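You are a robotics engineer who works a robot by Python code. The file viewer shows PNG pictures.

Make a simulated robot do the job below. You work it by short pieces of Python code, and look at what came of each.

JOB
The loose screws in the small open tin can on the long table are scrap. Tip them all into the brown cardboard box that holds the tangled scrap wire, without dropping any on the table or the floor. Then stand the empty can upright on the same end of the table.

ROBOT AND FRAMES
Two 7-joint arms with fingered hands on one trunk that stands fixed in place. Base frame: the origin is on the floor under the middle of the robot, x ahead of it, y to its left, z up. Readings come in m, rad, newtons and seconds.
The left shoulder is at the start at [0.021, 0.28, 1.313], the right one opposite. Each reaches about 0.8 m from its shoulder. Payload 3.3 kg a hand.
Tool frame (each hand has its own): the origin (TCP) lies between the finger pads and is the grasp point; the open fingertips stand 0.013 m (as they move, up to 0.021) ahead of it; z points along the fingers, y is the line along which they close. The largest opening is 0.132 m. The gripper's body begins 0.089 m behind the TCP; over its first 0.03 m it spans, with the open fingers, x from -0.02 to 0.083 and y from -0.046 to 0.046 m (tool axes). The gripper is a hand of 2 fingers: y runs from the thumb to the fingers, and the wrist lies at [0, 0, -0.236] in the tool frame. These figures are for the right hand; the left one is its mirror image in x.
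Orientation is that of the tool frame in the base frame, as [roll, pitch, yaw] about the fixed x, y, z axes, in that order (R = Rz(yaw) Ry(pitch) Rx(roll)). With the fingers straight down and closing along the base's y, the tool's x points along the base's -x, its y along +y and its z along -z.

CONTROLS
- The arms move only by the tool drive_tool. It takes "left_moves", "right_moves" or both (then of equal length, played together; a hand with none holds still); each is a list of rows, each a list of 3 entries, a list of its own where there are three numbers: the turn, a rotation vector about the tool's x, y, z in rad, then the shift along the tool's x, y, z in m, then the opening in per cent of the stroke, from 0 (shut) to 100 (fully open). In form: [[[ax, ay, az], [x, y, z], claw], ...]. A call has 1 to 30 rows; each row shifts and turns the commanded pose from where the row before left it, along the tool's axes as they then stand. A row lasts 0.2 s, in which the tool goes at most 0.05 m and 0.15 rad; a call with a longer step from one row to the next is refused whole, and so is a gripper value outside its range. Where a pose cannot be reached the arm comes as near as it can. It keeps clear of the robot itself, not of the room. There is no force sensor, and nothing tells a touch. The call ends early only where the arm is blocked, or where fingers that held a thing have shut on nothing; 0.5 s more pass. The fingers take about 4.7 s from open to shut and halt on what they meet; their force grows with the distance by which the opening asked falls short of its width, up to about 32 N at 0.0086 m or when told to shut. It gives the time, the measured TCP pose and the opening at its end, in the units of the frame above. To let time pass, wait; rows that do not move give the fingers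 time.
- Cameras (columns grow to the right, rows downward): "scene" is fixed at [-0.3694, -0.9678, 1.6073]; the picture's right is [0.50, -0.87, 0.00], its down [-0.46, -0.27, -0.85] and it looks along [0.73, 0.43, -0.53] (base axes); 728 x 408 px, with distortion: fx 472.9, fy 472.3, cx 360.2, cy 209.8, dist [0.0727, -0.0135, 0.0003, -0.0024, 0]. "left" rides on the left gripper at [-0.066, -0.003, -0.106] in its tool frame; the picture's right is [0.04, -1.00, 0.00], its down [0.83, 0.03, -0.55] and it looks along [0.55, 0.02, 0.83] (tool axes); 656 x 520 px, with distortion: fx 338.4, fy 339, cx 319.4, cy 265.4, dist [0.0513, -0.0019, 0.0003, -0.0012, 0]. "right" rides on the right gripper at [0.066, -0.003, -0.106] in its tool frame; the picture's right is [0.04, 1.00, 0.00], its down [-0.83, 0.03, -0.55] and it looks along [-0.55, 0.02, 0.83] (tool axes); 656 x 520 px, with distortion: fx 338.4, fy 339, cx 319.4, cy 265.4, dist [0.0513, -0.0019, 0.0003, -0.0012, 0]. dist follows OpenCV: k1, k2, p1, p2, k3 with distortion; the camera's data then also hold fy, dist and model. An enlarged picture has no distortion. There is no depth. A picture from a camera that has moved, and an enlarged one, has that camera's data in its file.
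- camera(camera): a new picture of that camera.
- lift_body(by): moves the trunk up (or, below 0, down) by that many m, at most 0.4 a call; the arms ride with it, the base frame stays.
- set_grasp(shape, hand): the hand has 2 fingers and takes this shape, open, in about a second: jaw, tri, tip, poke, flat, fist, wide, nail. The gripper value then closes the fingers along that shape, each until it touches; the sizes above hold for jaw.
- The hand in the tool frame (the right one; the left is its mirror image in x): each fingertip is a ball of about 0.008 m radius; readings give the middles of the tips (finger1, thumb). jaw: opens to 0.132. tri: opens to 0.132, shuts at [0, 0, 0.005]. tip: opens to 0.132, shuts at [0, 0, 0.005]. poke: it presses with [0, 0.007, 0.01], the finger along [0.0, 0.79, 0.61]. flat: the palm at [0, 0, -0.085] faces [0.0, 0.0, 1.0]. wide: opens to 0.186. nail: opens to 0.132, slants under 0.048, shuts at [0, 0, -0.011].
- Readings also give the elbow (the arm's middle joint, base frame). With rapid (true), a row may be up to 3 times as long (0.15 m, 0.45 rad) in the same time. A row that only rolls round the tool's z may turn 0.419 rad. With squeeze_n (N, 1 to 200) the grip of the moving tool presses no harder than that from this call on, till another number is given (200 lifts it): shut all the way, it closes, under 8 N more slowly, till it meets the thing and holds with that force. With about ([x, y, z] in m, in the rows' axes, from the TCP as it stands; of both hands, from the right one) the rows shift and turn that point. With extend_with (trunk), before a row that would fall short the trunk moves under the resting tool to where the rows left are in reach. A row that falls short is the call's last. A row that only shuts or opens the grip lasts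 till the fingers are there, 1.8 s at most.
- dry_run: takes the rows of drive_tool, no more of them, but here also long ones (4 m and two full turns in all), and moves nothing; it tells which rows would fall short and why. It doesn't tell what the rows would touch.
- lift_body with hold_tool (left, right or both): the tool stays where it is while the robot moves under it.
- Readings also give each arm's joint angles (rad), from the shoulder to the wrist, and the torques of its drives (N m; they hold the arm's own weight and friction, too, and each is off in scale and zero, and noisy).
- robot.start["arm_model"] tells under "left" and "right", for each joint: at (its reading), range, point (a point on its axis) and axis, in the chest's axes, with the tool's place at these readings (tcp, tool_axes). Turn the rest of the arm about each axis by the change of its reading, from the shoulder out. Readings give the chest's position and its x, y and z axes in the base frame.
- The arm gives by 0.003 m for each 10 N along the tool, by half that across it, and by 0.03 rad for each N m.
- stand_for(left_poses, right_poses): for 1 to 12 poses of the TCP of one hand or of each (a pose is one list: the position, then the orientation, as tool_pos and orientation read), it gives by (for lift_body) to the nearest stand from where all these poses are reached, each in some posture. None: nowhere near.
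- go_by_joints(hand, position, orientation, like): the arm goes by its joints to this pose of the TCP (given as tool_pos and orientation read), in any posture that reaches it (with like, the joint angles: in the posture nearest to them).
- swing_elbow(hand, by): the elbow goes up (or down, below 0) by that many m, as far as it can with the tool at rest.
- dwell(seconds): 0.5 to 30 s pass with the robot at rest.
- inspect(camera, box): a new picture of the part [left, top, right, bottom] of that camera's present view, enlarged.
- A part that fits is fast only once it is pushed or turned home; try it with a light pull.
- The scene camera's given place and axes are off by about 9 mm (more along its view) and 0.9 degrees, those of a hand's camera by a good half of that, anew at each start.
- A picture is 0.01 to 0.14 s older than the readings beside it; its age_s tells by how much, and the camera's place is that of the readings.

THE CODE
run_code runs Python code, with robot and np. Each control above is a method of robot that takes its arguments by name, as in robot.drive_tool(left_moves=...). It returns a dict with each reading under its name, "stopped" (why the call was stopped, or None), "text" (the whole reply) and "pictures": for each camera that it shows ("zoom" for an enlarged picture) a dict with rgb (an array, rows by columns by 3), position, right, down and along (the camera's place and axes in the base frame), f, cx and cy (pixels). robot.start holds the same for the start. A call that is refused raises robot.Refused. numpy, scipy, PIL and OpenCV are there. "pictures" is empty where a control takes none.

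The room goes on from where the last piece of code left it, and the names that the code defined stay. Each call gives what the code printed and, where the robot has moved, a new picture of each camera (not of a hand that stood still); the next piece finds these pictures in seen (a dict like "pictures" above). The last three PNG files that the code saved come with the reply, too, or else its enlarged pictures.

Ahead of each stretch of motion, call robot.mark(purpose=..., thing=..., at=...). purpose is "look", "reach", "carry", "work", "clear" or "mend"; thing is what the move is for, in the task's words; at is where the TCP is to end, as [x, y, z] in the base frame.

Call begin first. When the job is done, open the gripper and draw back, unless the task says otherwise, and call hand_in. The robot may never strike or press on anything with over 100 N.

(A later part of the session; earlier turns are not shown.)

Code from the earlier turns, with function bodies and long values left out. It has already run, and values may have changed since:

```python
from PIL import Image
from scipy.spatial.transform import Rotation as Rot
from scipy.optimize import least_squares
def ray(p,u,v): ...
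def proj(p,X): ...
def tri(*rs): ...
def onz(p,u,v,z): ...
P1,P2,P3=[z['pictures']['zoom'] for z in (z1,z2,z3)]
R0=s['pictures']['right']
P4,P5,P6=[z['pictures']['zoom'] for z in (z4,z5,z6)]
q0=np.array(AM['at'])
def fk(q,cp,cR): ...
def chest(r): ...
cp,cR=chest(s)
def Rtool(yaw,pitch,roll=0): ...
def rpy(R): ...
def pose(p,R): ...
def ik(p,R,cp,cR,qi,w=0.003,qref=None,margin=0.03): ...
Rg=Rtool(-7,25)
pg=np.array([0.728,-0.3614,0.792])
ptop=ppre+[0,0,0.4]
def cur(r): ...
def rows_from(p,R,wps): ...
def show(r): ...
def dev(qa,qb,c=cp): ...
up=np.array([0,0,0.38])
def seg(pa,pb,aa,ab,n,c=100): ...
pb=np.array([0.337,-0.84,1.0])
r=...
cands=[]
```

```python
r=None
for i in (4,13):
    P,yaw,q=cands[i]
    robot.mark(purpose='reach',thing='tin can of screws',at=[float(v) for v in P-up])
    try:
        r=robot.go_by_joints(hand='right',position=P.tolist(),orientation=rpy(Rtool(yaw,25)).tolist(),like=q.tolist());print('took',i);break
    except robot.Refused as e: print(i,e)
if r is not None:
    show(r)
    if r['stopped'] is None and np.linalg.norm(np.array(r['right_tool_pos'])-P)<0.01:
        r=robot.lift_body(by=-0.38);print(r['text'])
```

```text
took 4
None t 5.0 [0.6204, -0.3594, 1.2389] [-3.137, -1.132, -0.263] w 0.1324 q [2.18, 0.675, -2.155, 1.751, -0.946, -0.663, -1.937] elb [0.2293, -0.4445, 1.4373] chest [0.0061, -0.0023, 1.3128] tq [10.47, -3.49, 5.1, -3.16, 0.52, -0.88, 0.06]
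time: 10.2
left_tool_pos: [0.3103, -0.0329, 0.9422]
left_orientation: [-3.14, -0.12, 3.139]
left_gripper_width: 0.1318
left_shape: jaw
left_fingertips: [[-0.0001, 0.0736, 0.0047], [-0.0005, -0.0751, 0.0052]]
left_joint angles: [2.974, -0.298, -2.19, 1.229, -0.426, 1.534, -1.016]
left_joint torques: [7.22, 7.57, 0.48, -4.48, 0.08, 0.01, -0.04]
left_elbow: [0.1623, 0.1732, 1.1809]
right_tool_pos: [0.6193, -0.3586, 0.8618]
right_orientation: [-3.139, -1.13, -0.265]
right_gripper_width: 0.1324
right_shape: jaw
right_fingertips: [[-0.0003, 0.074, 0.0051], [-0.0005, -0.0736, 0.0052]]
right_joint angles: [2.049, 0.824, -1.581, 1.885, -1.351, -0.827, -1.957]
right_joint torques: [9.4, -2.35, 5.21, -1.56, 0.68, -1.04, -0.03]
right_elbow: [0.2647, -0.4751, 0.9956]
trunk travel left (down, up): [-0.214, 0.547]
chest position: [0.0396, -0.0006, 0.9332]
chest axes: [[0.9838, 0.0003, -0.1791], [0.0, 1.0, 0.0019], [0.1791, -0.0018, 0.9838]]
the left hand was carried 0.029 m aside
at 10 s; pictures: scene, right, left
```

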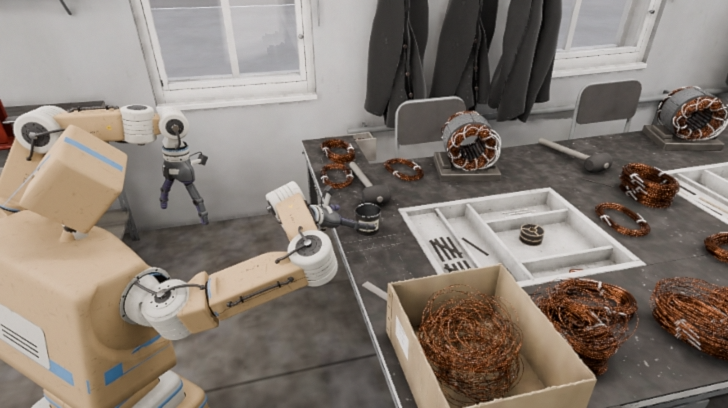

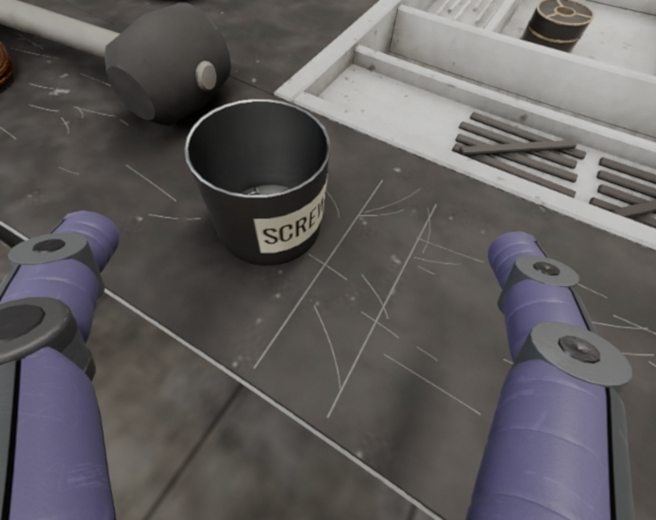

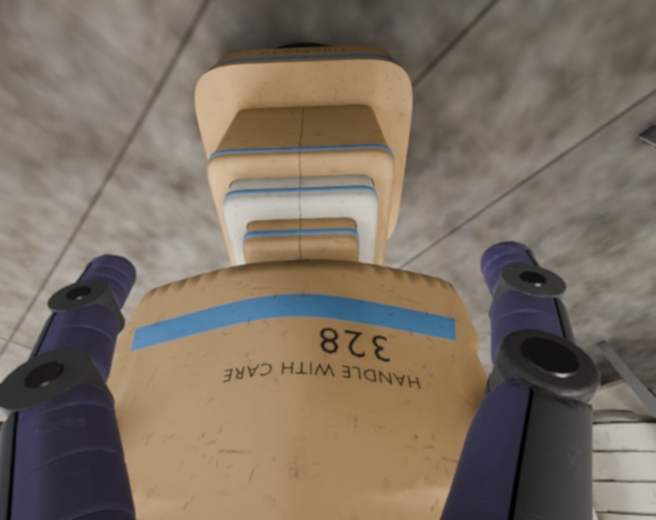

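```python
R1=seen['right'];cp,cR=chest(r);qn=np.array(r['right_joint angles'])
print(fk(qn,cp,cR)[0],fk(qn,cp,cR)[2][3])
z9=robot.inspect(camera='right',box=[160,85,360,275]);P9=z9['pictures']['zoom']
p,R=cur(r)
for yg in (-15,-7):
 for ypour in (-45,-60,-75,-90):
    wps=seg(p,pg,(-15,25,0),(yg,25,0),3)+seg(pg,[0.62,-0.5,1.0],(yg,25,0),(-25,25,0),4)+seg([0.62,-0.5,1.0],pb,(-25,25,0),(ypour,25,0),9)+seg(pb,pb,(ypour,25,0),(ypour,12,160),12)
    print(yg,ypour,robot.dry_run(right_moves=rows_from(p,R,wps))['text'].split('\n')[0])
```

```text
[ 0.6156 -0.3558  0.8654] [ 0.2652 -0.4725  0.9957]
-15 -45 right hand would fall short: row 14, 15, 16, 17 (row 14: joint 1, 5 at its end (1 is at the shoulder); short by 0.048 m and 0.035 rad; another posture of the arm reaches the last pose; with extend_with the robot looks for a place from which the rows are in reach)
-15 -60 right hand would fall short: row 12, 13, 14, 15, 16, 17, 18 (row 12: joint 1, 5 at its end (1 is at the shoulder); short by 0.009 m and 0.017 rad; another posture of the arm reaches the last pose; with extend_with the robot looks for a place from which the rows are in reach)
-15 -75 right hand would fall short: row 12, 13, 14, 15, 16, 17, 18, 19, 20, 21, 22 (row 12: joint 1, 5 at its end (1 is at the shoulder); short by 0.029 m and 0.052 rad; another posture of the arm reaches the last pose; with extend_with the robot looks for a place from which the rows are in reach)
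-15 -90 right hand would fall short: row 12, 13, 14, 15, 16, 17, 18, 19, 20, 21, 22, 23, 24, 25, 26, 27, 28 (row 12: joint 1, 5 at its end (1 is at the shoulder); short by 0.022 m and 0.052 rad; another posture of the arm reaches the last pose; with extend_with the robot looks for a place from which the rows are in reach)
-7 -45 right hand would fall short: row 14, 15, 16, 17 (row 14: joint 1, 5 at its end (1 is at the shoulder); short by 0.048 m and 0.035 rad; another posture of the arm reaches the last pose; with extend_with the robot looks for a place from which the rows are in reach)
-7 -60 right hand would fall short: row 12, 13, 14, 15, 16, 17, 18 (row 12: joint 1, 5 at its end (1 is at the shoulder); short by 0.008 m and 0.017 rad; another posture of the arm reaches the last pose; with extend_with the robot looks for a place from which the rows are in reach)
-7 -75 right hand would fall short: row 12, 13, 14, 15, 16, 17, 18, 19, 20, 21, 22 (row 12: joint 1, 5 at its end (1 is at the shoulder); short by 0.025 m and 0.052 rad; another posture of the arm reaches the last pose; with extend_with the robot looks for a place from which the rows are in reach)
-7 -90 right hand would fall short: row 12, 13, 14, 15, 16, 17, 18, 19, 20, 21, 22, 23, 24, 25, 26, 27, 28 (row 12: joint 1, 5 at its end (1 is at the shoulder); short by 0.02 m and 0.052 rad; another posture of the arm reaches the last pose; with extend_with the robot looks for a place from which the rows are in reach)
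at 10 s; pictures: scene, 053_zoom.png
```

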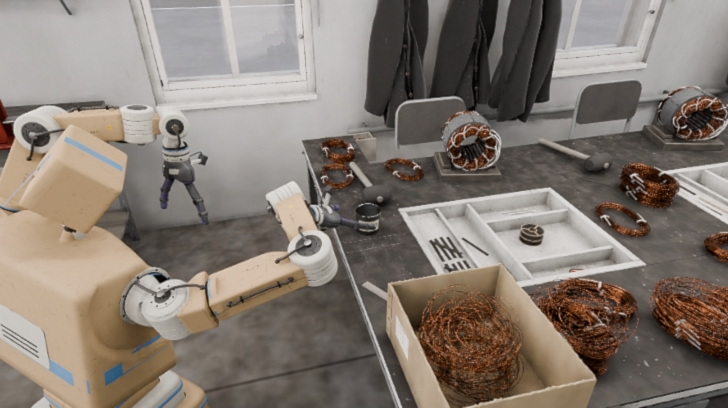

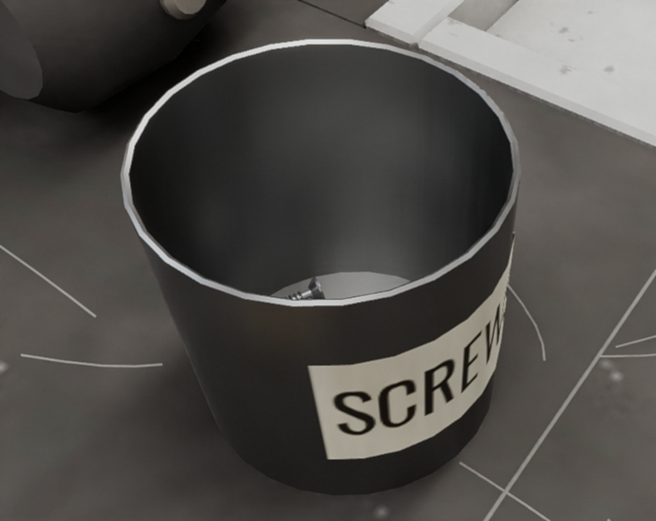

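```python
rim9=[(122,178),(128,143),(150,110),(190,76),(265,44),(320,39),(385,45),(445,62),(485,87),(511,124),(521,168),(512,207),(478,254),(420,285),(350,304),(300,306),(240,297),(180,271),(140,232),(126,203)]
rim2=[(198,340),(451,338),(325,250),(325,431),(232,279),(415,277),(238,406),(415,403)]
rim1=[(262,172),(438,172),(350,126),(350,219)]
bot9=[(350,494),(300,489),(250,468),(400,488),(450,463)]
bot2=[(325,111),(270,120),(380,120)]
def res(x):
    cx,cy,zr,rad,zb=x;o=[]
    for P,pts,z,w in ((P9,rim9,zr,1),(P2,rim2,zr,.7),(P1,rim1,zr,.3),(P9,bot9,zb,1),(P2,bot2,zb,.5)):
        for u,v in pts:o.append(w*(np.linalg.norm(onz(P,u,v,z)[:2]-[cx,cy])-rad))
    return np.array(o)
o=least_squares(res,[0.725,-0.361,0.823,0.04,0.755]);print(o.x,o.fun.round(4))
print('scratch',tri(ray(R1,325,263),ray(P2,238,92)),tri(ray(R1,381,181),ray(P2,46,236)),tri(ray(R1,275,94),ray(P2,229,492)))
for z in (0.82,0.825,0.83):
    Q=np.array([onz(P9,u,v,z)[:2] for u,v in rim9]);oo=least_squares(lambda x:np.linalg.norm(Q-x[:2],axis=1)-x[2],[0.72,-0.36,0.04]);print(z,oo.x,np.abs(oo.fun).max())
for pbb in ([0.36,-0.80,1.0],[0.39,-0.79,1.0]):
 for ypour in (-10,-25,-35,-45,-60):
    wps=seg(p,pg,(-15,25,0),(-15,25,0),3)+seg(pg,[0.62,-0.5,1.0],(-15,25,0),(-20,25,0),4)+seg([0.62,-0.5,1.0],pbb,(-20,25,0),(ypour,25,0),9)+seg(pbb,pbb,(ypour,25,0),(ypour,12,160),12)
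    print(pbb,ypour,robot.dry_run(right_moves=rows_from(p,R,wps))['text'].split('\n')[0][:170])
```

```text
[ 0.7283 -0.3515  0.8254  0.0432  0.7538] [ 0.0021  0.0025  0.0023  0.0023  0.0025  0.0011 -0.0001  0.0001 -0.0002
 -0.0015 -0.0019 -0.0019 -0.0012 -0.0016 -0.0008 -0.0004  0.0002  0.0009
  0.0013  0.0017  0.0049 -0.0072  0.0034 -0.0057  0.0059 -0.0017  0.0002
 -0.0097 -0.0028  0.0016 -0.0032  0.0018 -0.0006  0.0001  0.001  -0.0006
 -0.0015  0.001   0.0029 -0.0008]
scratch (array([ 0.7016, -0.3908,  0.7202]), [np.float64(0.00269089026570261), np.float64(0.0026908902657026878)]) (array([ 0.772 , -0.4635,  0.7274]), [np.float64(0.001325649364601498), np.float64(0.001325649364601617)]) (array([ 0.8896, -0.3878,  0.749 ]), [np.float64(0.005635018445532897), np.float64(0.005635018445532964)])
0.82 [ 0.7362 -0.3502  0.0452] 0.0007408463576092858
0.825 [ 0.7301 -0.3498  0.0436] 0.0007155095801487307
0.83 [ 0.7239 -0.3494  0.0421] 0.000690172812517445
[0.36, -0.8, 1.0] -10 right hand would fall short: row 12, 13, 14, 15, 16, 17, 18, 19, 20, 21, 22, 23, 24, 25, 26, 27, 28 (row 12: joint 1, 7 at its end (1 is at the shoulder); short by 0.021 
[0.36, -0.8, 1.0] -25 right hand would fall short: row 13, 14, 15, 16, 17, 18 (row 13: joint 7 at its end (1 is at the shoulder); short by 0.011 m and 0.0 rad; another posture of the arm reach
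[0.36, -0.8, 1.0] -35 right hand would fall short: row 14, 15, 16, 17 (row 14: joint 1, 5 at its end (1 is at the shoulder); short by 0.019 m and 0.017 rad; another posture of the arm reaches 
[0.36, -0.8, 1.0] -45 right hand would fall short: row 14, 15, 16, 17, 18 (row 14: joint 1, 5 at its end (1 is at the shoulder); short by 0.044 m and 0.052 rad; another posture of the arm reac
[0.36, -0.8, 1.0] -60 right hand would fall short: row 13, 14, 15, 16, 17, 18, 19, 20, 21, 22 (row 13: joint 1, 5 at its end (1 is at the shoulder); short by 0.044 m and 0.07 rad; another post
[0.39, -0.79, 1.0] -10 right hand would fall short: row 12, 13, 14, 15, 16, 17, 18, 19, 20, 21, 22 (row 12: joint 7 at its end (1 is at the shoulder); short by 0.015 m and 0.0 rad; another post
[0.39, -0.79, 1.0] -25 right hand would fall short: row 13, 14, 15, 16, 17, 18 (row 13: joint 7 at its end (1 is at the shoulder); short by 0.004 m and 0.0 rad; another posture of the arm reach
[0.39, -0.79, 1.0] -35 right hand would fall short: row 15, 16, 17 (row 15: joint 1, 7 at its end (1 is at the shoulder); short by 0.027 m and 0.017 rad; another posture of the arm reaches the 
[0.39, -0.79, 1.0] -45 every row is in reach
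[0.39, -0.79, 1.0] -60 right hand would fall short: row 14, 15, 16, 17, 18, 19 (row 14: joint 1, 5 at its end (1 is at the shoulder); short by 0.03 m and 0.052 rad; another posture of the arm r
at 10 s; pictures: scene
```

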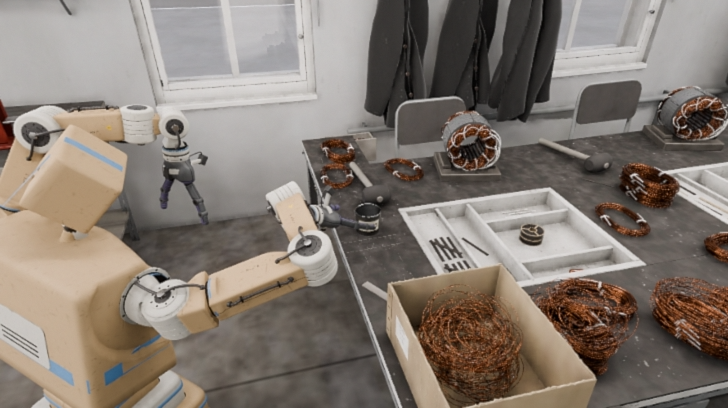

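```python
za=robot.inspect(camera='right',box=[240,160,480,430]);Pa=za['pictures']['zoom']
def crop(P,box,sc,name):
    im=Image.fromarray(P['rgb']).crop(box);im=im.resize((im.width*sc,im.height*sc),Image.LANCZOS);im.save(name)
crop(R0,(230,235,370,385),5,'c0.png')
print(proj(R1,[p+R@np.array([0,y,0.005]) for y in (-0.0736,0.074,-0.0656,0.066)]))
```

```text
[[118.5018 243.7752]
 [515.7503 257.9718]
 [141.2888 244.6313]
 [494.2631 257.2439]]
at 10 s; pictures: c0.png
```

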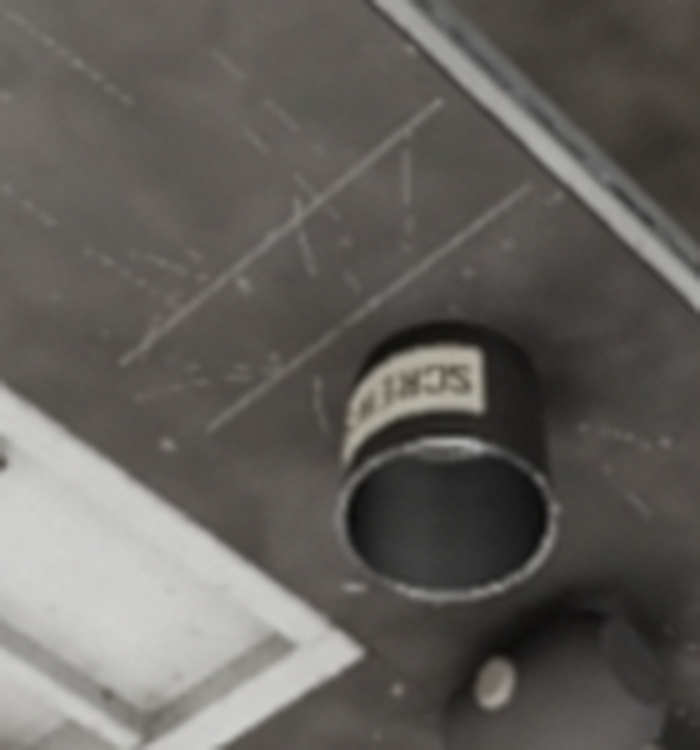

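```python
def corr(P,d):
    Q=dict(P);M=np.stack([P['right'],P['down'],P['along']],1)
    M2=M@Rot.from_rotvec(d[:3]).as_matrix()
    Q['position']=P['position']+M@d[3:];Q['right'],Q['down'],Q['along']=M2.T
    return Q
H,Sx='h','s'
feats=[([(H,R0,336.0,271.8,.7),(H,R1,254,368,1.5),(Sx,P1,184,395,3)],1),
([(H,P2,46,236,3),(H,R1,381,181,1.5),(Sx,P1,557,334,3)],1),
([(H,P2,238,92,3),(H,P9,507,492,3),(Sx,P1,360,365,3)],1),
([(H,R0,318.2,254.6,.7),(H,R1,328,417,1.5)],1),
([(H,R0,254,307,.7),(H,R1,436,204,1.5),(Sx,P1,591,392,3)],1),
([(H,P2,229,492,5),(H,R1,275,94,2),(Sx,P1,556,162,4)],0),
([(H,P2,365,216,3),(H,P9,308,366,3),(Sx,P1,287,238,3)],0),
([(H,P2,362,146,3),(H,P9,328,459,3),(Sx,P1,289,302,3)],0),
([(H,P4,192,273,5),(Sx,P6,316,118,4)],0),
([(H,P4,316,221,2),(Sx,P6,308,312,4)],1)]
X0=np.array([tri(*[ray(P,u,v) for _,P,u,v,_ in f])[0] for f,_ in feats])
def res(x):
    dh,ds,cn=x[:6],x[6:12],x[12:17];X=x[17:].reshape(-1,3);D={H:dh,Sx:ds}
    o=list(dh/np.array([.006,.006,.006,.003,.003,.006]))+list(ds/np.array([.01,.01,.01,.005,.005,.01]))
    for (f,ont),Xi in zip(feats,X):
        for k,P,u,v,sg in f:o+=list((proj(corr(P,D[k]),Xi)[0]-[u,v])/sg)
        if ont:o.append((Xi[2]-cn[4])/0.001)
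    for k,P,pts,z,sg in ((H,P9,rim9,cn[2],.001),(H,P2,rim2,cn[2],.001),(Sx,P1,rim1,cn[2],.002),(H,P9,bot9,cn[4],.001),(H,P2,bot2,cn[4],.001)):
        Q=corr(P,D[k])
        for u,v in pts:o.append((np.linalg.norm(onz(Q,u,v,z)[:2]-cn[:2])-cn[3])/sg)
    o+=list(((proj(corr(R1,dh),[p+R@np.array([0,y,0.005]) for y in (-0.0736,0.074)])-[[93,237],[514,257]])/6).ravel())
    return np.array(o)
o=least_squares(res,np.r_[np.zeros(12),0.725,-0.356,0.823,0.04,0.755,X0.ravel()],x_scale=0.01)
dh,ds,cn=o.x[:6],o.x[6:12],o.x[12:17];print(dh,ds,cn);print(o.x[17:].reshape(-1,3));print(o.fun.round(1))
C=np.linalg.inv(o.jac.T@o.jac);print(np.sqrt(np.diag(C))[12:17])
zb=o.x[17:].reshape(-1,3)[8,2]
for n,(u,v) in dict(A=(120,108),B=(394,60),C=(617,334),D_on_AD=(268,405),D_on_CD=(305,407)).items(): print(n,onz(corr(P3,ds),u,v,zb))
```

```text
[-0.0018  0.0052 -0.0014  0.0036  0.0007  0.0059] [ 0.0008 -0.0073  0.0032 -0.0003 -0.0022  0.0112] [ 0.7183 -0.354   0.8297  0.0401  0.7621]
[[ 0.6136 -0.3273  0.762 ]
 [ 0.739  -0.4497  0.7617]
 [ 0.6717 -0.3844  0.7621]
 [ 0.5786 -0.3618  0.762 ]
 [ 0.7055 -0.4831  0.7618]
 [ 0.8685 -0.3848  0.7623]
 [ 0.6795 -0.3427  0.8125]
 [ 0.6803 -0.343   0.7776]
 [ 0.3616 -0.6073  0.9108]
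 [ 0.3637 -0.6043  0.762 ]]
[-0.3  0.9 -0.2  1.2  0.2  1.   0.1 -0.7  0.3 -0.1 -0.4  1.1  0.4 -0.1
  0.4 -0.1 -0.3 -0.3 -0.1  0.3 -0.3  0.6 -0.5 -0.2 -0.4 -0.4 -0.  -0.4
  0.  -0.4 -0.2  0.   0.   0.3  0.3  0.2  0.1 -0.1  0.1  0.6  0.4  0.2
 -0.2 -0.2 -0.3 -0.4 -0.2 -0.5 -0.6 -0.2  0.6  0.2 -0.   0.1  0.   0.1
 -0.1  0.1 -0.3  0.  -0.1  0.1 -0.2  0.2 -0.4  0.3 -0.2 -0.1 -0.1 -0.
 -0.4 -0.1  0.1  0.3 -0.1 -0.1  0.6 -0.1 -0.4  0.6  0.9  0.2  0.1  0.1
  0.6 -0.1  0.2  0.2  0.2  0.2  0.1  0.1 -0.4 -0.1  0.1 -0.4 -0.1  0.1
 -0.7 -0.4  0.3 -0.6  0.2 -0.5 -0.4 -0.3 -0.2  0.2 -0.1 -0.7 -0.3  0.1
  0.3  0.5 -0.2 -0.3]
[0.0019 0.0008 0.0021 0.0003 0.0023]
A [ 0.3614 -0.6074  0.9108]
B [ 0.5522 -0.801   0.9108]
C [ 0.3211 -1.0301  0.9108]
D_on_AD [ 0.1409 -0.8347  0.9108]
D_on_CD [ 0.1519 -0.8569  0.9108]
at 10 s; pictures: none, as the robot has not moved
```

```python
from scipy.interpolate import PchipInterpolator
def path(keys,vmax=0.03,wmax=0.10,c=0,n=None,ramp=0.25):
    K=np.array(keys,float)
    d=np.maximum(np.linalg.norm(np.diff(K[:,:3],axis=0),axis=1)/vmax,np.radians(np.linalg.norm(np.diff(K[:,3:],axis=0),axis=1))/wmax)
    t=np.r_[0,np.cumsum(d)];f=PchipInterpolator(t,K)
    if n is None:n=int(np.ceil(t[-1]/(1-ramp)))
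    m=(np.arange(n)+.5)/n;v=np.minimum(1,np.minimum(m,1-m)/ramp);tt=np.cumsum(v)/v.sum()*t[-1]
    return [(k[:3],Rtool(*k[3:]),c) for k in f(np.minimum(tt,t[-1]))]
YG=-15
hd=np.array([np.cos(np.radians(YG)),np.sin(np.radians(YG)),0])
pg=np.array([cn[0],cn[1],0.797])+0.004*hd;print(pg)
def track(wps,q,cp,cR,every=3):
    for i,(a,B,_) in enumerate(wps):
        q,e=ik(a,B,cp,cR,q,w=0.002,margin=0.01)
        if i%every==0 or i==len(wps)-1:
            pts=fk(q,cp,cR)[2];print(i,a.round(3),q.round(2),round(e,4),'elb',pts[3].round(2),'w',pts[4].round(2),pts[5].round(2))
    return q
for yp,pb_,r0 in ((-45,[0.39,-0.785],0),(-45,[0.39,-0.785],20),(-45,[0.39,-0.785],30),(-45,[0.38,-0.79],25),(-50,[0.38,-0.79],25),(-40,[0.38,-0.79],25)):
    g=[*pg,YG,25,0];k1=[pg[0]-0.012,pg[1]-0.005,0.87,YG,25,0];k2=[0.60,-0.54,1.0,-27,25,0];k3=[*pb_,1.01,yp,25,r0];k4=[*pb_,1.0,yp,12,160]
    w1=path([[*p,-15,25,0],g],n=3)+path([g,k1,k2,k3],n=10)+path([k3,k4],n=5)+path([k4,k3],n=4)+path([k3,k2,k1,g],n=8)
    print(yp,pb_,r0,robot.dry_run(right_moves=rows_from(p,R,w1))['text'].split('\n')[0][:170])
yp,pb_,r0=(-45,[0.385,-0.79],25)
k3=[*pb_,1.01,yp,25,r0];k4=[*pb_,1.0,yp,12,160]
w1=path([[*p,-15,25,0],g])+path([g,k1,k2,k3])+path([k3,k4])
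_=track(w1,qn,cp,cR)
```

```text
[ 0.7222 -0.355   0.797 ]
-45 [0.39, -0.785] 0 right hand would fall short: row 13, 22 (row 13: joint 1, 5 at its end (1 is at the shoulder); short by 0.019 m and 0.017 rad; another posture of the arm reaches the last
-45 [0.39, -0.785] 20 right hand would fall short: row 13 (row 13: joint 1, 5 at its end (1 is at the shoulder); short by 0.019 m and 0.035 rad; another posture of the arm reaches the last pos
-45 [0.39, -0.785] 30 right hand would fall short: row 13, 22 (row 13: joint 1, 5 at its end (1 is at the shoulder); short by 0.019 m and 0.052 rad; another posture of the arm reaches the last
-45 [0.38, -0.79] 25 right hand would fall short: row 12, 13, 14, 22, 23 (row 12: joint 1, 5 at its end (1 is at the shoulder); short by 0.037 m and 0.087 rad; another posture of the arm reac
-50 [0.38, -0.79] 25 right hand would fall short: row 12, 13, 14, 15, 21, 22, 23, 24 (row 12: joint 1, 5 at its end (1 is at the shoulder); short by 0.056 m and 0.14 rad; another posture of t
-40 [0.38, -0.79] 25 right hand would fall short: row 12, 13, 14, 22, 23 (row 12: joint 1, 5 at its end (1 is at the shoulder); short by 0.019 m and 0.035 rad; another posture of the arm reac
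0 [ 0.627 -0.358  0.857] [ 2.02  0.83 -1.59  1.84 -1.27 -0.84 -2.04] 0.0 elb [ 0.27 -0.47  0.99] w [ 0.39 -0.32  1.02] [ 0.42 -0.3   0.96]
3 [ 0.693 -0.356  0.816] [ 1.92  0.73 -1.71  1.53 -0.85 -0.82 -2.36] 0.0 elb [ 0.29 -0.45  0.97] w [ 0.45 -0.33  0.97] [ 0.49 -0.3   0.92]
6 [ 0.722 -0.355  0.799] [ 1.88  0.65 -1.75  1.36 -0.71 -0.76 -2.46] 0.0 elb [ 0.3  -0.43  0.96] w [ 0.47 -0.33  0.95] [ 0.51 -0.3   0.9 ]
9 [ 0.718 -0.356  0.833] [ 1.94  0.66 -1.71  1.37 -0.82 -0.74 -2.43] 0.0 elb [ 0.3  -0.43  0.98] w [ 0.47 -0.33  0.98] [ 0.51 -0.3   0.93]
12 [ 0.703 -0.366  0.89 ] [ 2.06  0.69 -1.64  1.4  -0.99 -0.69 -2.39] 0.0 elb [ 0.29 -0.44  1.  ] w [ 0.45 -0.33  1.04] [ 0.5  -0.31  0.99]
15 [ 0.668 -0.424  0.951] [ 2.2   0.79 -1.59  1.44 -1.18 -0.63 -2.37] 0.0 elb [ 0.26 -0.47  1.03] w [ 0.42 -0.37  1.1 ] [ 0.47 -0.35  1.05]
18 [ 0.622 -0.506  0.993] [ 2.32  0.94 -1.56  1.44 -1.31 -0.59 -2.43] 0.0 elb [ 0.22 -0.5   1.04] w [ 0.38 -0.43  1.14] [ 0.43 -0.42  1.09]
21 [ 0.573 -0.576  1.003] [ 2.4   1.1  -1.55  1.48 -1.38 -0.59 -2.48] 0.0 elb [ 0.18 -0.52  1.03] w [ 0.33 -0.48  1.15] [ 0.39 -0.47  1.1 ]
24 [ 0.52  -0.644  1.007] [ 2.47  1.25 -1.52  1.49 -1.43 -0.6  -2.49] 0.0 elb [ 0.14 -0.55  1.01] w [ 0.29 -0.53  1.15] [ 0.34 -0.52  1.11]
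27 [ 0.459 -0.712  1.009] [ 2.66  1.39 -1.61  1.44 -1.46 -0.61 -2.5 ] 0.0 elb [ 0.11 -0.56  0.99] w [ 0.23 -0.58  1.15] [ 0.29 -0.58  1.11]
30 [ 0.41  -0.764  1.01 ] [ 2.96  1.47 -1.81  1.36 -1.46 -0.64 -2.54] 0.0 elb [ 0.08 -0.56  0.98] w [ 0.19 -0.62  1.14] [ 0.25 -0.62  1.11]
33 [ 0.387 -0.788  1.01 ] [ 2.96  1.5  -1.73  1.3  -1.46 -0.68 -2.58] 0.0014 elb [ 0.08 -0.57  0.97] w [ 0.17 -0.64  1.14] [ 0.24 -0.64  1.11]
36 [ 0.385 -0.79   1.01 ] [ 2.96  1.51 -1.72  1.3  -1.46 -0.68 -2.56] 0.0012 elb [ 0.08 -0.57  0.97] w [ 0.17 -0.64  1.14] [ 0.23 -0.64  1.11]
39 [ 0.385 -0.79   1.009] [ 2.96  1.52 -1.72  1.32 -1.45 -0.69 -2.43] 0.0 elb [ 0.08 -0.57  0.97] w [ 0.17 -0.64  1.13] [ 0.23 -0.64  1.11]
42 [ 0.385 -0.79   1.008] [ 2.95  1.55 -1.72  1.36 -1.43 -0.7  -2.19] 0.0 elb [ 0.07 -0.57  0.96] w [ 0.17 -0.63  1.13] [ 0.23 -0.64  1.1 ]
45 [ 0.385 -0.79   1.007] [ 2.95  1.59 -1.72  1.41 -1.4  -0.71 -1.9 ] 0.0 elb [ 0.07 -0.57  0.95] w [ 0.16 -0.63  1.12] [ 0.23 -0.63  1.09]
48 [ 0.385 -0.79   1.006] [ 2.95  1.62 -1.73  1.46 -1.37 -0.72 -1.62] 0.0 elb [ 0.07 -0.57  0.94] w [ 0.16 -0.63  1.11] [ 0.23 -0.63  1.08]
51 [ 0.385 -0.79   1.005] [ 2.96  1.66 -1.73  1.5  -1.33 -0.73 -1.34] 0.0 elb [ 0.06 -0.57  0.93] w [ 0.16 -0.63  1.1 ] [ 0.23 -0.63  1.08]
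54 [ 0.385 -0.79   1.003] [ 2.96  1.69 -1.74  1.54 -1.29 -0.74 -1.06] 0.0 elb [ 0.06 -0.57  0.92] w [ 0.16 -0.63  1.09] [ 0.22 -0.63  1.07]
57 [ 0.385 -0.79   1.002] [ 2.96  1.73 -1.75  1.58 -1.25 -0.74 -0.79] 0.0 elb [ 0.05 -0.57  0.91] w [ 0.15 -0.63  1.08] [ 0.22 -0.63  1.06]
60 [ 0.385 -0.79   1.001] [ 2.96  1.76 -1.76  1.61 -1.21 -0.75 -0.55] 0.0 elb [ 0.05 -0.57  0.9 ] w [ 0.15 -0.63  1.07] [ 0.22 -0.63  1.05]
63 [ 0.385 -0.79   1.   ] [ 2.96  1.78 -1.76  1.63 -1.18 -0.75 -0.4 ] 0.0 elb [ 0.05 -0.57  0.9 ] w [ 0.15 -0.63  1.06] [ 0.22 -0.63  1.05]
66 [ 0.385 -0.79   1.   ] [ 2.96  1.78 -1.76  1.63 -1.17 -0.76 -0.35] 0.0 elb [ 0.05 -0.57  0.9 ] w [ 0.15 -0.63  1.06] [ 0.22 -0.63  1.05]
at 10 s; pictures: scene
```

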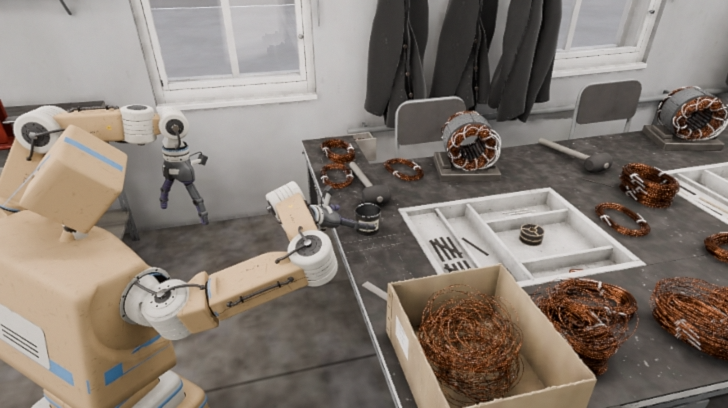

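```python
PG=20
for yp,pb_,ps,pe in ((-45,[0.375,-0.785],20,15),(-45,[0.375,-0.785],15,15),(-45,[0.375,-0.785],12,12),(-45,[0.375,-0.785],10,10),(-40,[0.375,-0.785],15,15),(-40,[0.375,-0.785],12,12),(-35,[0.375,-0.785],15,15),(-45,[0.385,-0.79],15,15),(-40,[0.385,-0.79],15,15),(-40,[0.36,-0.80],12,12)):
    g=[*pg,YG,PG,0];k1=[pg[0]-0.012,pg[1]-0.005,0.87,YG,PG,0];k2=[0.60,-0.54,1.0,-27,18,0];k3=[*pb_,1.01,yp,ps,0];k4=[*pb_,1.0,yp,pe,160]
    w1=path([[*p,-15,25,0],g],n=3)+path([g,k1,k2,k3],n=10)+path([k3,k4],n=5)+path([k4,k3],n=4)+path([k3,k2,k1,g],n=8)
    print(yp,pb_,ps,robot.dry_run(right_moves=rows_from(p,R,w1))['text'].split('\n')[0][:170])
```

```text
-45 [0.375, -0.785] 20 every row is in reach
-45 [0.375, -0.785] 15 every row is in reach
-45 [0.375, -0.785] 12 every row is in reach
-45 [0.375, -0.785] 10 every row is in reach
-40 [0.375, -0.785] 15 every row is in reach
-40 [0.375, -0.785] 12 every row is in reach
-35 [0.375, -0.785] 15 every row is in reach
-45 [0.385, -0.79] 15 every row is in reach
-40 [0.385, -0.79] 15 every row is in reach
-40 [0.36, -0.8] 12 every row is in reach
at 10 s; pictures: scene
```

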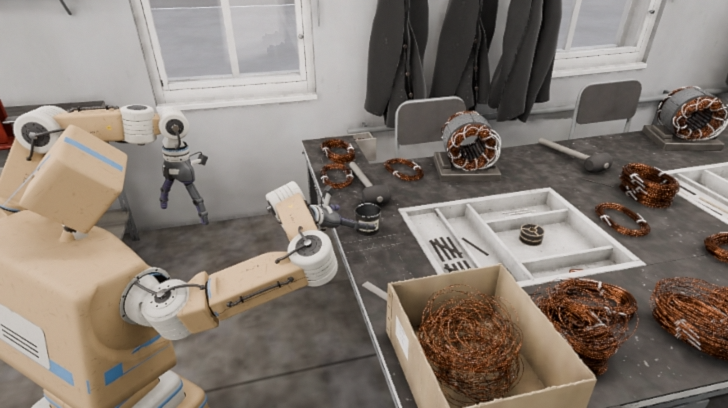

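```python
g=[*pg,YG,PG,0]
mid=pg-0.06*hd;mid[2]=0.825
w=path([[*p,-15,25,0],[*mid,YG,22,0],g],vmax=0.028,c=100)
w=[(a,B,c) for (a,B,_),c in zip(w,[100]*(len(w)-4)+[96,92,88,84])]
robot.mark(purpose='reach',thing='tin can of screws',at=pg.tolist())
r=robot.drive_tool(right_moves=rows_from(p,R,w));show(r);print(r['right_fingertips'])
```

```text
None t 12.0 [0.7233, -0.3558, 0.7958] [3.141, -1.227, -0.26] w 0.1028 q [1.871, 0.682, -1.824, 1.45, -0.55, -0.867, -2.494] elb [0.2961, -0.4454, 0.9529] chest [0.0399, -0.0007, 0.9331] tq [11.53, -1.07, 5.4, -1.26, 1.23, -0.54, -0.02]
[[-0.0002, 0.05, 0.0077], [-0.0008, -0.0559, 0.0074]]
at 12 s; pictures: scene, right
```

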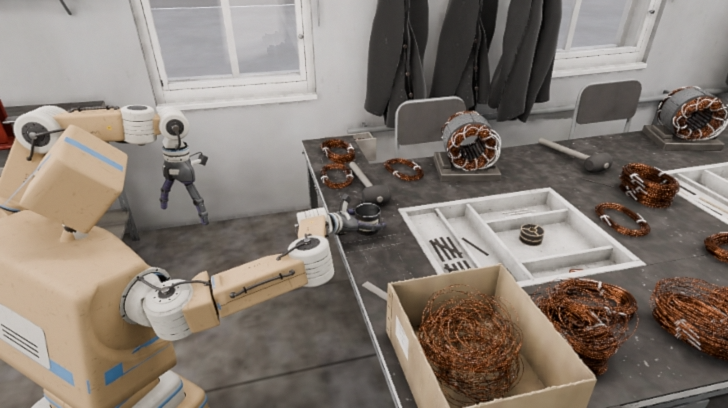

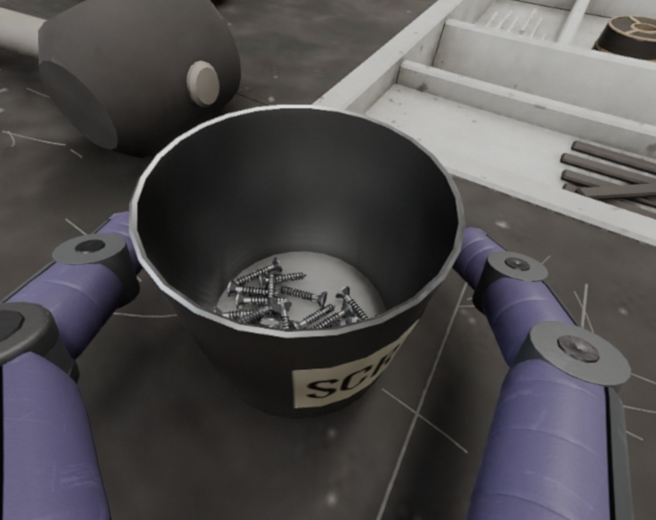

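```python
R2=seen['right'];p,R=cur(r)
rimR2=[(130,222),(137,180),(160,151),(210,120),(270,106),(310,104),(360,112),(410,136),(452,177),(466,225),(455,266),(420,301),(370,326),(310,338),(250,333),(200,315),(160,286),(138,256)]
Q2=corr(R2,dh)
for z in (0.826,0.828,0.83,0.832):
    Q=np.array([onz(Q2,u,v,z)[:2] for u,v in rimR2]);oo=least_squares(lambda x:np.linalg.norm(Q-x[:2],axis=1)-x[2],[0.72,-0.36,0.04]);print(z,oo.x,np.abs(oo.fun).max(),R.T@(np.r_[oo.x[:2],p[2]]-p))
zz=robot.inspect(camera='scene',box=[320,185,410,245])
zz=robot.inspect(camera='right',box=[200,230,400,350])
```

```text
0.826 [ 0.7213 -0.3538  0.0438] 0.0005545577824169687 [-0.0008 -0.0014 -0.0023]
0.828 [ 0.7191 -0.3533  0.0424] 0.0005367419773365037 [-0.0016 -0.0014 -0.0045]
0.83 [ 0.7168 -0.3528  0.041 ] 0.0005189261721436078 [-0.0024 -0.0013 -0.0067]
0.832 [ 0.7145 -0.3523  0.0395] 0.0005011103670968658 [-0.0032 -0.0012 -0.0088]
at 12 s; pictures: 095_zoom.png, 096_zoom.png
```

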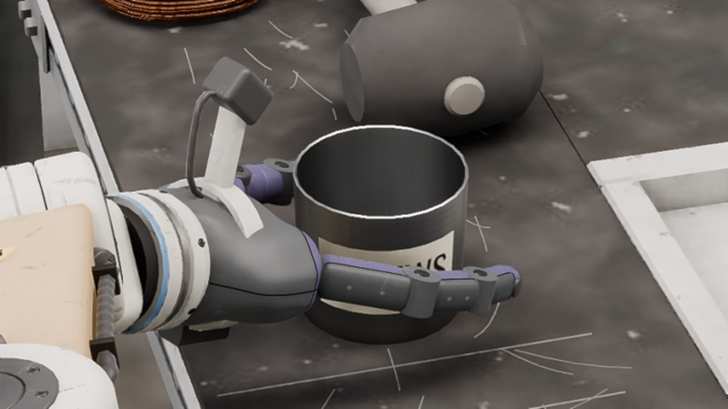

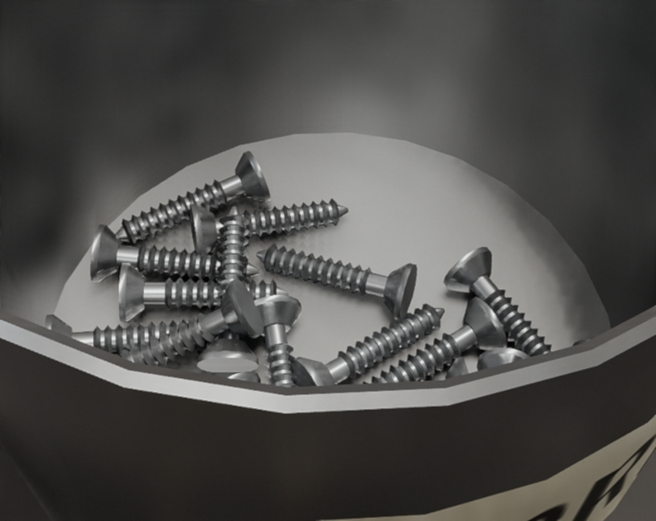

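```python
Z=[0,0,0]
r=robot.drive_tool(right_moves=[[Z,Z,0]],squeeze_n=20);show(r);print(r['right_fingertips'])
zz=robot.inspect(camera='scene',box=[320,185,410,245])
```

```text
None t 15.3 [0.7233, -0.3559, 0.7953] [3.141, -1.23, -0.258] w 0.0656 q [1.871, 0.684, -1.827, 1.452, -0.546, -0.867, -2.496] elb [0.2968, -0.4436, 0.9536] chest [0.0401, -0.0006, 0.9331] tq [12.18, 0.19, 5.6, -0.97, 1.28, -0.75, 0.02]
[[-0.0001, 0.0378, 0.0048], [-0.0005, -0.0452, 0.005]]
at 15 s; pictures: scene, right, 098_zoom.png
```

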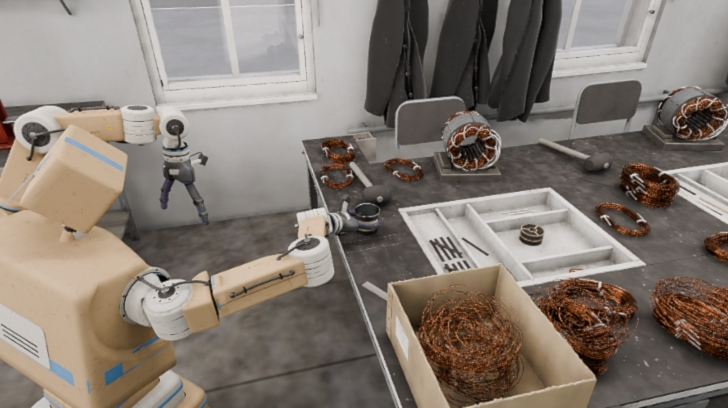

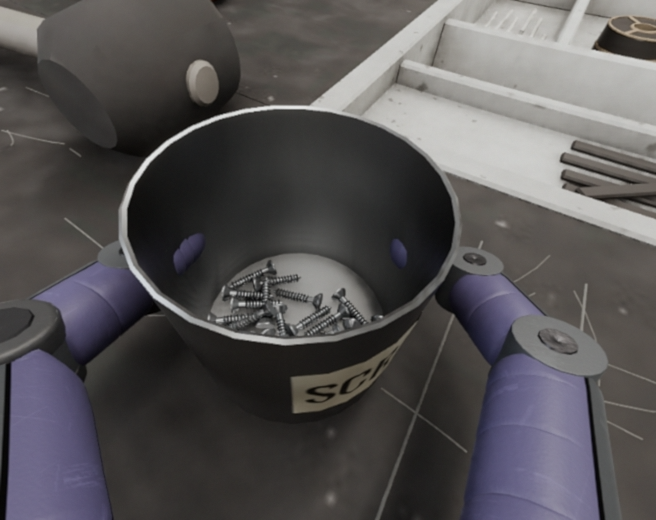

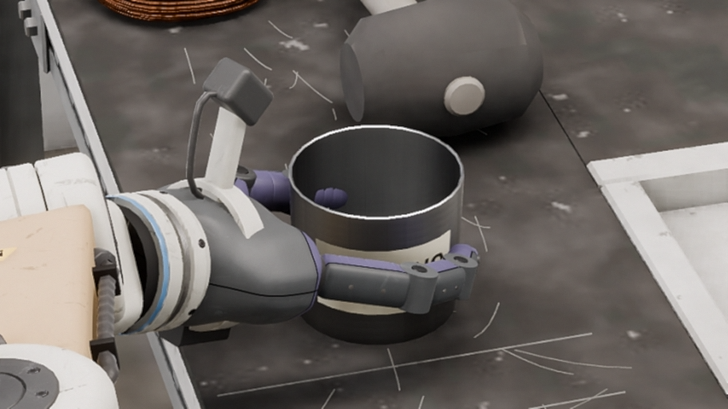

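```python
R3=seen['right'];pG,RG=cur(r);p,R=cur(r)
def ypr(R):
    z=R[:,2];yaw=np.degrees(np.arctan2(z[1],z[0]));pit=np.degrees(-np.arcsin(z[2]))
    M=Rtool(yaw,pit).T@R
    return [yaw,pit,np.degrees(np.arctan2(M[1,0],M[0,0]))]
g=[*pG,*ypr(RG)];print(g)
k1=[pG[0]-0.008,pG[1]-0.004,0.87,YG,PG,0];k2=[0.60,-0.54,0.995,-27,17,0];k3=[0.365,-0.797,1.005,-41,13,0];k4=[0.36,-0.802,1.0,-41,12,160]
w=path([g,k1,k2,k3],vmax=0.036,ramp=0.28);print(len(w))
t=robot.dry_run(right_moves=rows_from(p,R,w+path([k3,k4],n=30-len(w))))['text'];print(t)
if t.startswith('every'):
    robot.mark(purpose='carry',thing='tin can of screws',at=k3[:3])
    r=robot.drive_tool(right_moves=rows_from(p,R,w));show(r);print(r['right_fingertips'])
    zz=robot.inspect(camera='scene',box=[340,200,640,408])
```

```text
[np.float64(0.7233), np.float64(-0.3559), np.float64(0.7953), np.float64(-14.818339711042748), np.float64(19.526187630507128), np.float64(-0.012042115556691487)]
26
every row is in reach
right fingertips at the last pose, as now bent (base frame): [[0.385, -0.776, 0.988], [0.338, -0.839, 1.016]]
None t 20.8 [0.3648, -0.7974, 1.0064] [-3.138, -1.338, -0.724] w 0.0655 q [1.796, 1.866, -0.845, 1.627, -1.037, -0.447, -3.0] elb [-0.0045, -0.5656, 0.9443] chest [0.0388, -0.0033, 0.9316] tq [1.38, -0.36, 5.48, 1.16, 2.28, -0.32, 0.09]
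[[-0.0001, 0.0378, 0.0048], [-0.0005, -0.0452, 0.005]]
at 21 s; pictures: scene, right, 102_zoom.png
```

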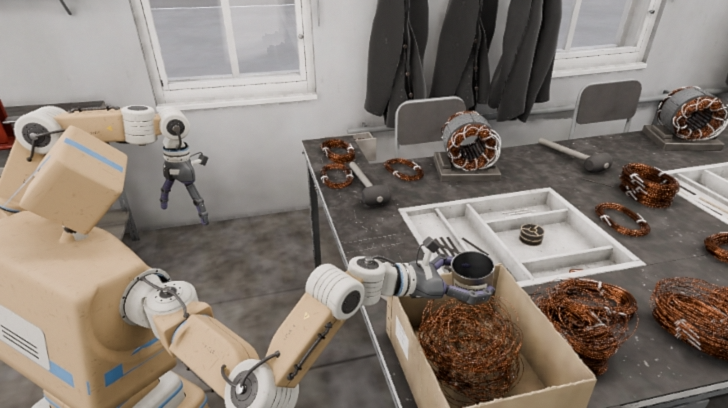

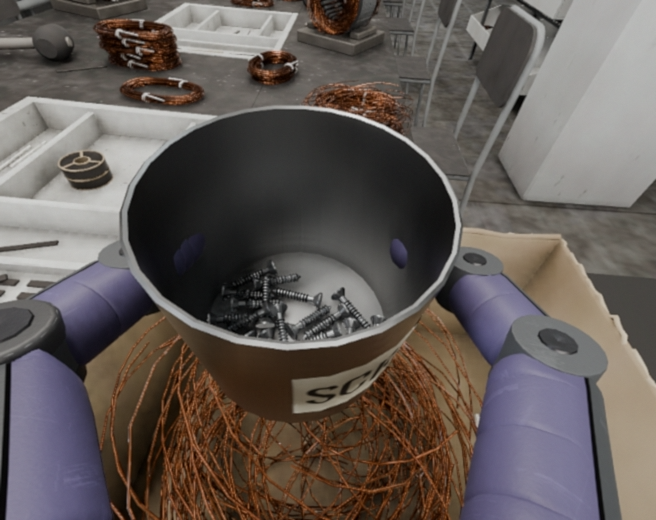

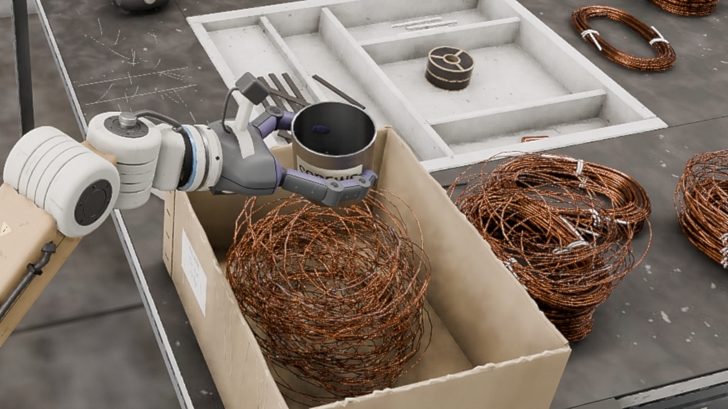

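```python
R4=seen['right'];Q4=corr(R4,dh);p,R=cur(r)
print('C',onz(Q4,560,236,0.911),tri(ray(Q4,560,236),ray(corr(P3,ds),617,334)))
print('wire centre',tri(ray(Q4,312,480),ray(corr(P3,ds),320,215)))
# can in the tool frame
cc=RG.T@(np.array([0.7155,-0.3505,0.796])-pG);ca=RG.T@np.array([0,0,1.]);print(cc,ca)
cam=np.array([[x,y,z] for x in (0.083,0.095) for y in (-0.02,0.02) for z in (-0.089,-0.135)])
def info(a,B):
    ax=B@ca;dn=np.array([0,0,-1.]);dn=dn-ax*(dn@ax);dn/=np.linalg.norm(dn)
    lip=a+B@cc+0.034*ax+0.04*dn
    uv=np.array([[-.707,-.707],[.707,-.707]])@(lip[:2]-[0.361,-0.607])
    fing=np.array([[x,y,z] for x in (-0.015,0.015) for y in (-0.07,0.07) for z in (-0.04,-0.01)])
    return 'tilt %.0f lip %s uv %s cam %.3f fing %.3f'%(np.degrees(np.arccos(ax[2])),lip.round(3),uv.round(3),(a+cam@B.T)[:,2].min(),(a+fing@B.T)[:,2].min())
for ro in (0,45,90,105,120,135,150,160,170):print(ro,info(np.array(k4[:3]),Rtool(-41,12,ro)))
zz=robot.inspect(camera='right',box=[90,290,500,520]);Pb=zz['pictures']['zoom']
zz=robot.inspect(camera='scene',box=[405,270,545,370]);Pc=zz['pictures']['zoom']
```

```text
C [ 0.3259 -1.0335  0.911 ] (array([ 0.3243, -1.0311,  0.9105]), [np.float64(0.0022195642653938365), np.float64(0.002219564265394083)])
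wire centre (array([ 0.3347, -0.7881,  0.8921]), [np.float64(0.016990175549538942), np.float64(0.01699017554953884)])
[-0.0023 -0.0032 -0.0086] [ 0.9425  0.0002 -0.3342]
0 tilt 8 lip [ 0.322 -0.765  1.028] uv [0.139 0.084] cam 1.100 fing 0.987
45 tilt 44 lip [ 0.312 -0.822  0.999] uv [0.187 0.118] cam 1.062 fing 0.943
90 tilt 86 lip [ 0.324 -0.813  0.967] uv [0.172 0.12 ] cam 0.999 fing 0.934
105 tilt 100 lip [ 0.331 -0.808  0.96 ] uv [0.163 0.121] cam 0.976 fing 0.932
120 tilt 113 lip [ 0.34  -0.802  0.956] uv [0.153 0.123] cam 0.955 fing 0.935
135 tilt 126 lip [ 0.35  -0.799  0.953] uv [0.143 0.127] cam 0.939 fing 0.943
150 tilt 137 lip [ 0.359 -0.798  0.953] uv [0.136 0.134] cam 0.928 fing 0.955
160 tilt 143 lip [ 0.364 -0.8    0.954] uv [0.135 0.139] cam 0.924 fing 0.965
170 tilt 147 lip [ 0.366 -0.805  0.954] uv [0.136 0.143] cam 0.924 fing 0.976
at 21 s; pictures: 104_zoom.png, 105_zoom.png
```

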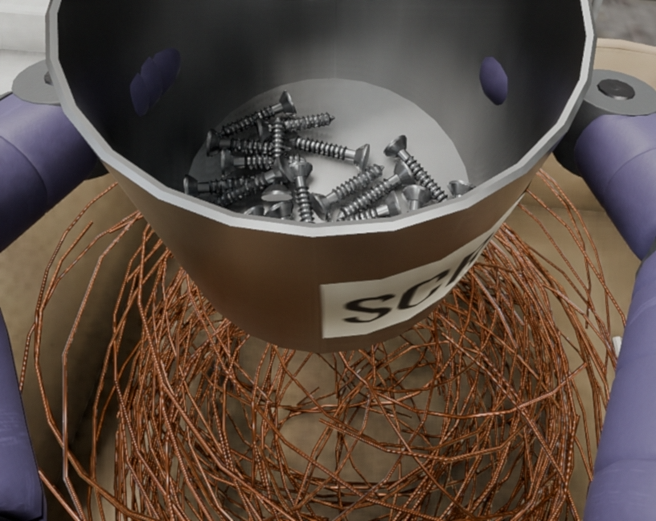

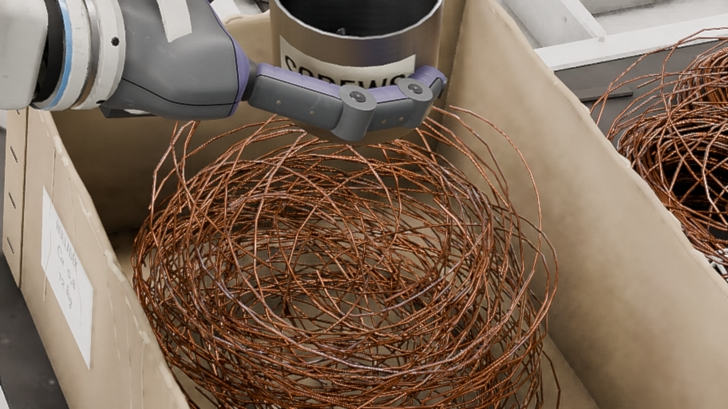

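```python
steps=np.array([3,6,8,8,8,8,8,8,7.5,7,6,5]+[4.2]*10+[5]*6+[3.5,2]);ro=np.cumsum(steps);print(len(ro),ro[-1])
a0=ypr(R)
f=PchipInterpolator([0,90,ro[-1]],[[*p,a0[0],a0[1]],[0.366,-0.805,0.999,-42,12],[0.355,-0.820,0.999,-43,12]])
w=[(f(x)[:3],Rtool(*f(x)[3:],x),0) for x in ro]
for i in (11,15,19,23,26,29):print(info(*w[i][:2]))
t=robot.dry_run(right_moves=rows_from(p,R,w))['text'];print(t)
if t.startswith('every'):
    robot.mark(purpose='work',thing='tip the screws into the cardboard box',at=w[-1][0].tolist())
    r=robot.drive_tool(right_moves=rows_from(p,R,w));show(r);print(r['right_fingertips'])
    zz=robot.inspect(camera='scene',box=[380,240,600,408])
```

```text
30 160.00000000000003
tilt 79 lip [ 0.327 -0.817  0.971] uv [0.173 0.124] cam 1.009 fing 0.931
tilt 95 lip [ 0.334 -0.814  0.962] uv [0.165 0.127] cam 0.983 fing 0.931
tilt 110 lip [ 0.342 -0.811  0.956] uv [0.158 0.13 ] cam 0.959 fing 0.933
tilt 125 lip [ 0.35  -0.81   0.952] uv [0.151 0.136] cam 0.938 fing 0.942
tilt 136 lip [ 0.356 -0.813  0.952] uv [0.149 0.142] cam 0.928 fing 0.954
tilt 143 lip [ 0.359 -0.818  0.953] uv [0.151 0.148] cam 0.923 fing 0.964
every row is in reach
right fingertips at the last pose, as now bent (base frame): [[0.381, -0.795, 0.986], [0.332, -0.856, 1.014]]
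None t 28.1 [0.3548, -0.8187, 0.9992] [-2.114, 1.165, -2.825] w 0.0648 q [2.208, 1.847, -1.143, 1.578, -1.04, -0.515, -0.375] elb [0.0022, -0.5666, 0.916] chest [0.0388, -0.0032, 0.9319] tq [0.6, -8.48, 4.88, 2.06, 2.19, -0.11, 0.03]
[[-0.0001, 0.0378, 0.0048], [-0.0003, -0.0445, 0.0037]]
at 28 s; pictures: scene, right, 108_zoom.png
```

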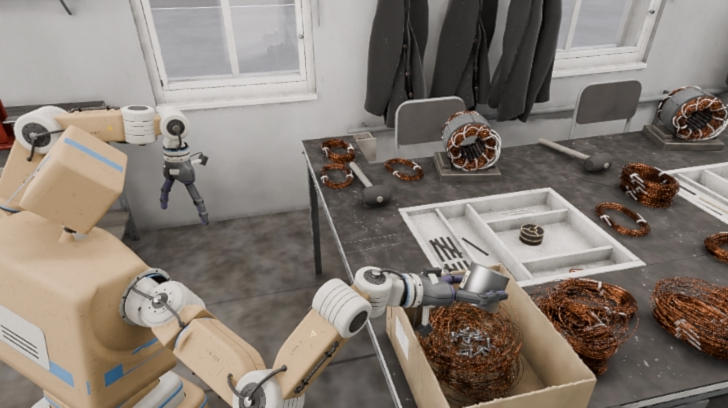

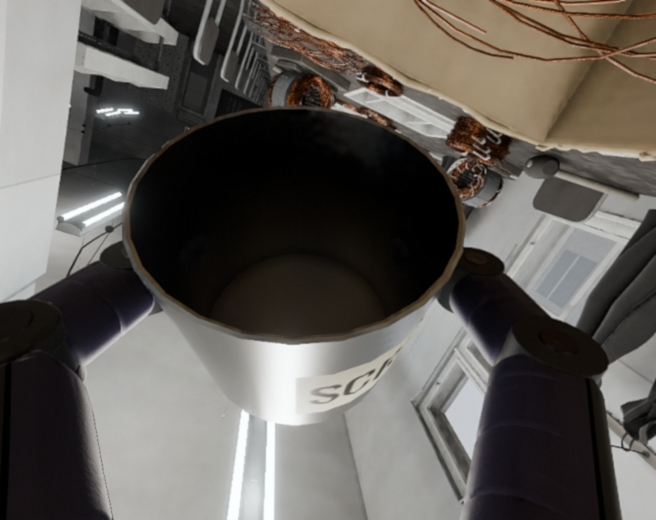

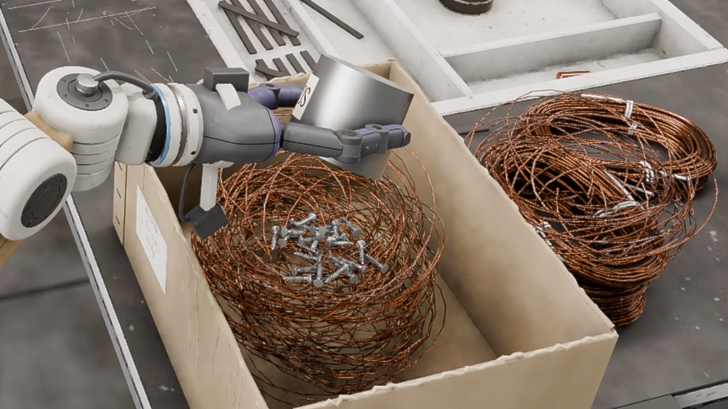

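```python
zz=robot.inspect(camera='right',box=[110,90,480,360]);a=zz['pictures']['zoom']['rgb'].astype(float)/255
Image.fromarray((np.clip(a*3,0,1)**0.6*255).astype(np.uint8)).save('in.png')
zz=robot.inspect(camera='scene',box=[410,255,530,375]);Image.fromarray(zz['pictures']['zoom']['rgb']).save('sc.png')
zz=robot.inspect(camera='scene',box=[435,320,510,365]);Image.fromarray(zz['pictures']['zoom']['rgb']).save('sc2.png');Ph=zz['pictures']['zoom']
```

```text
at 28 s; pictures: in.png, sc.png, sc2.png
```

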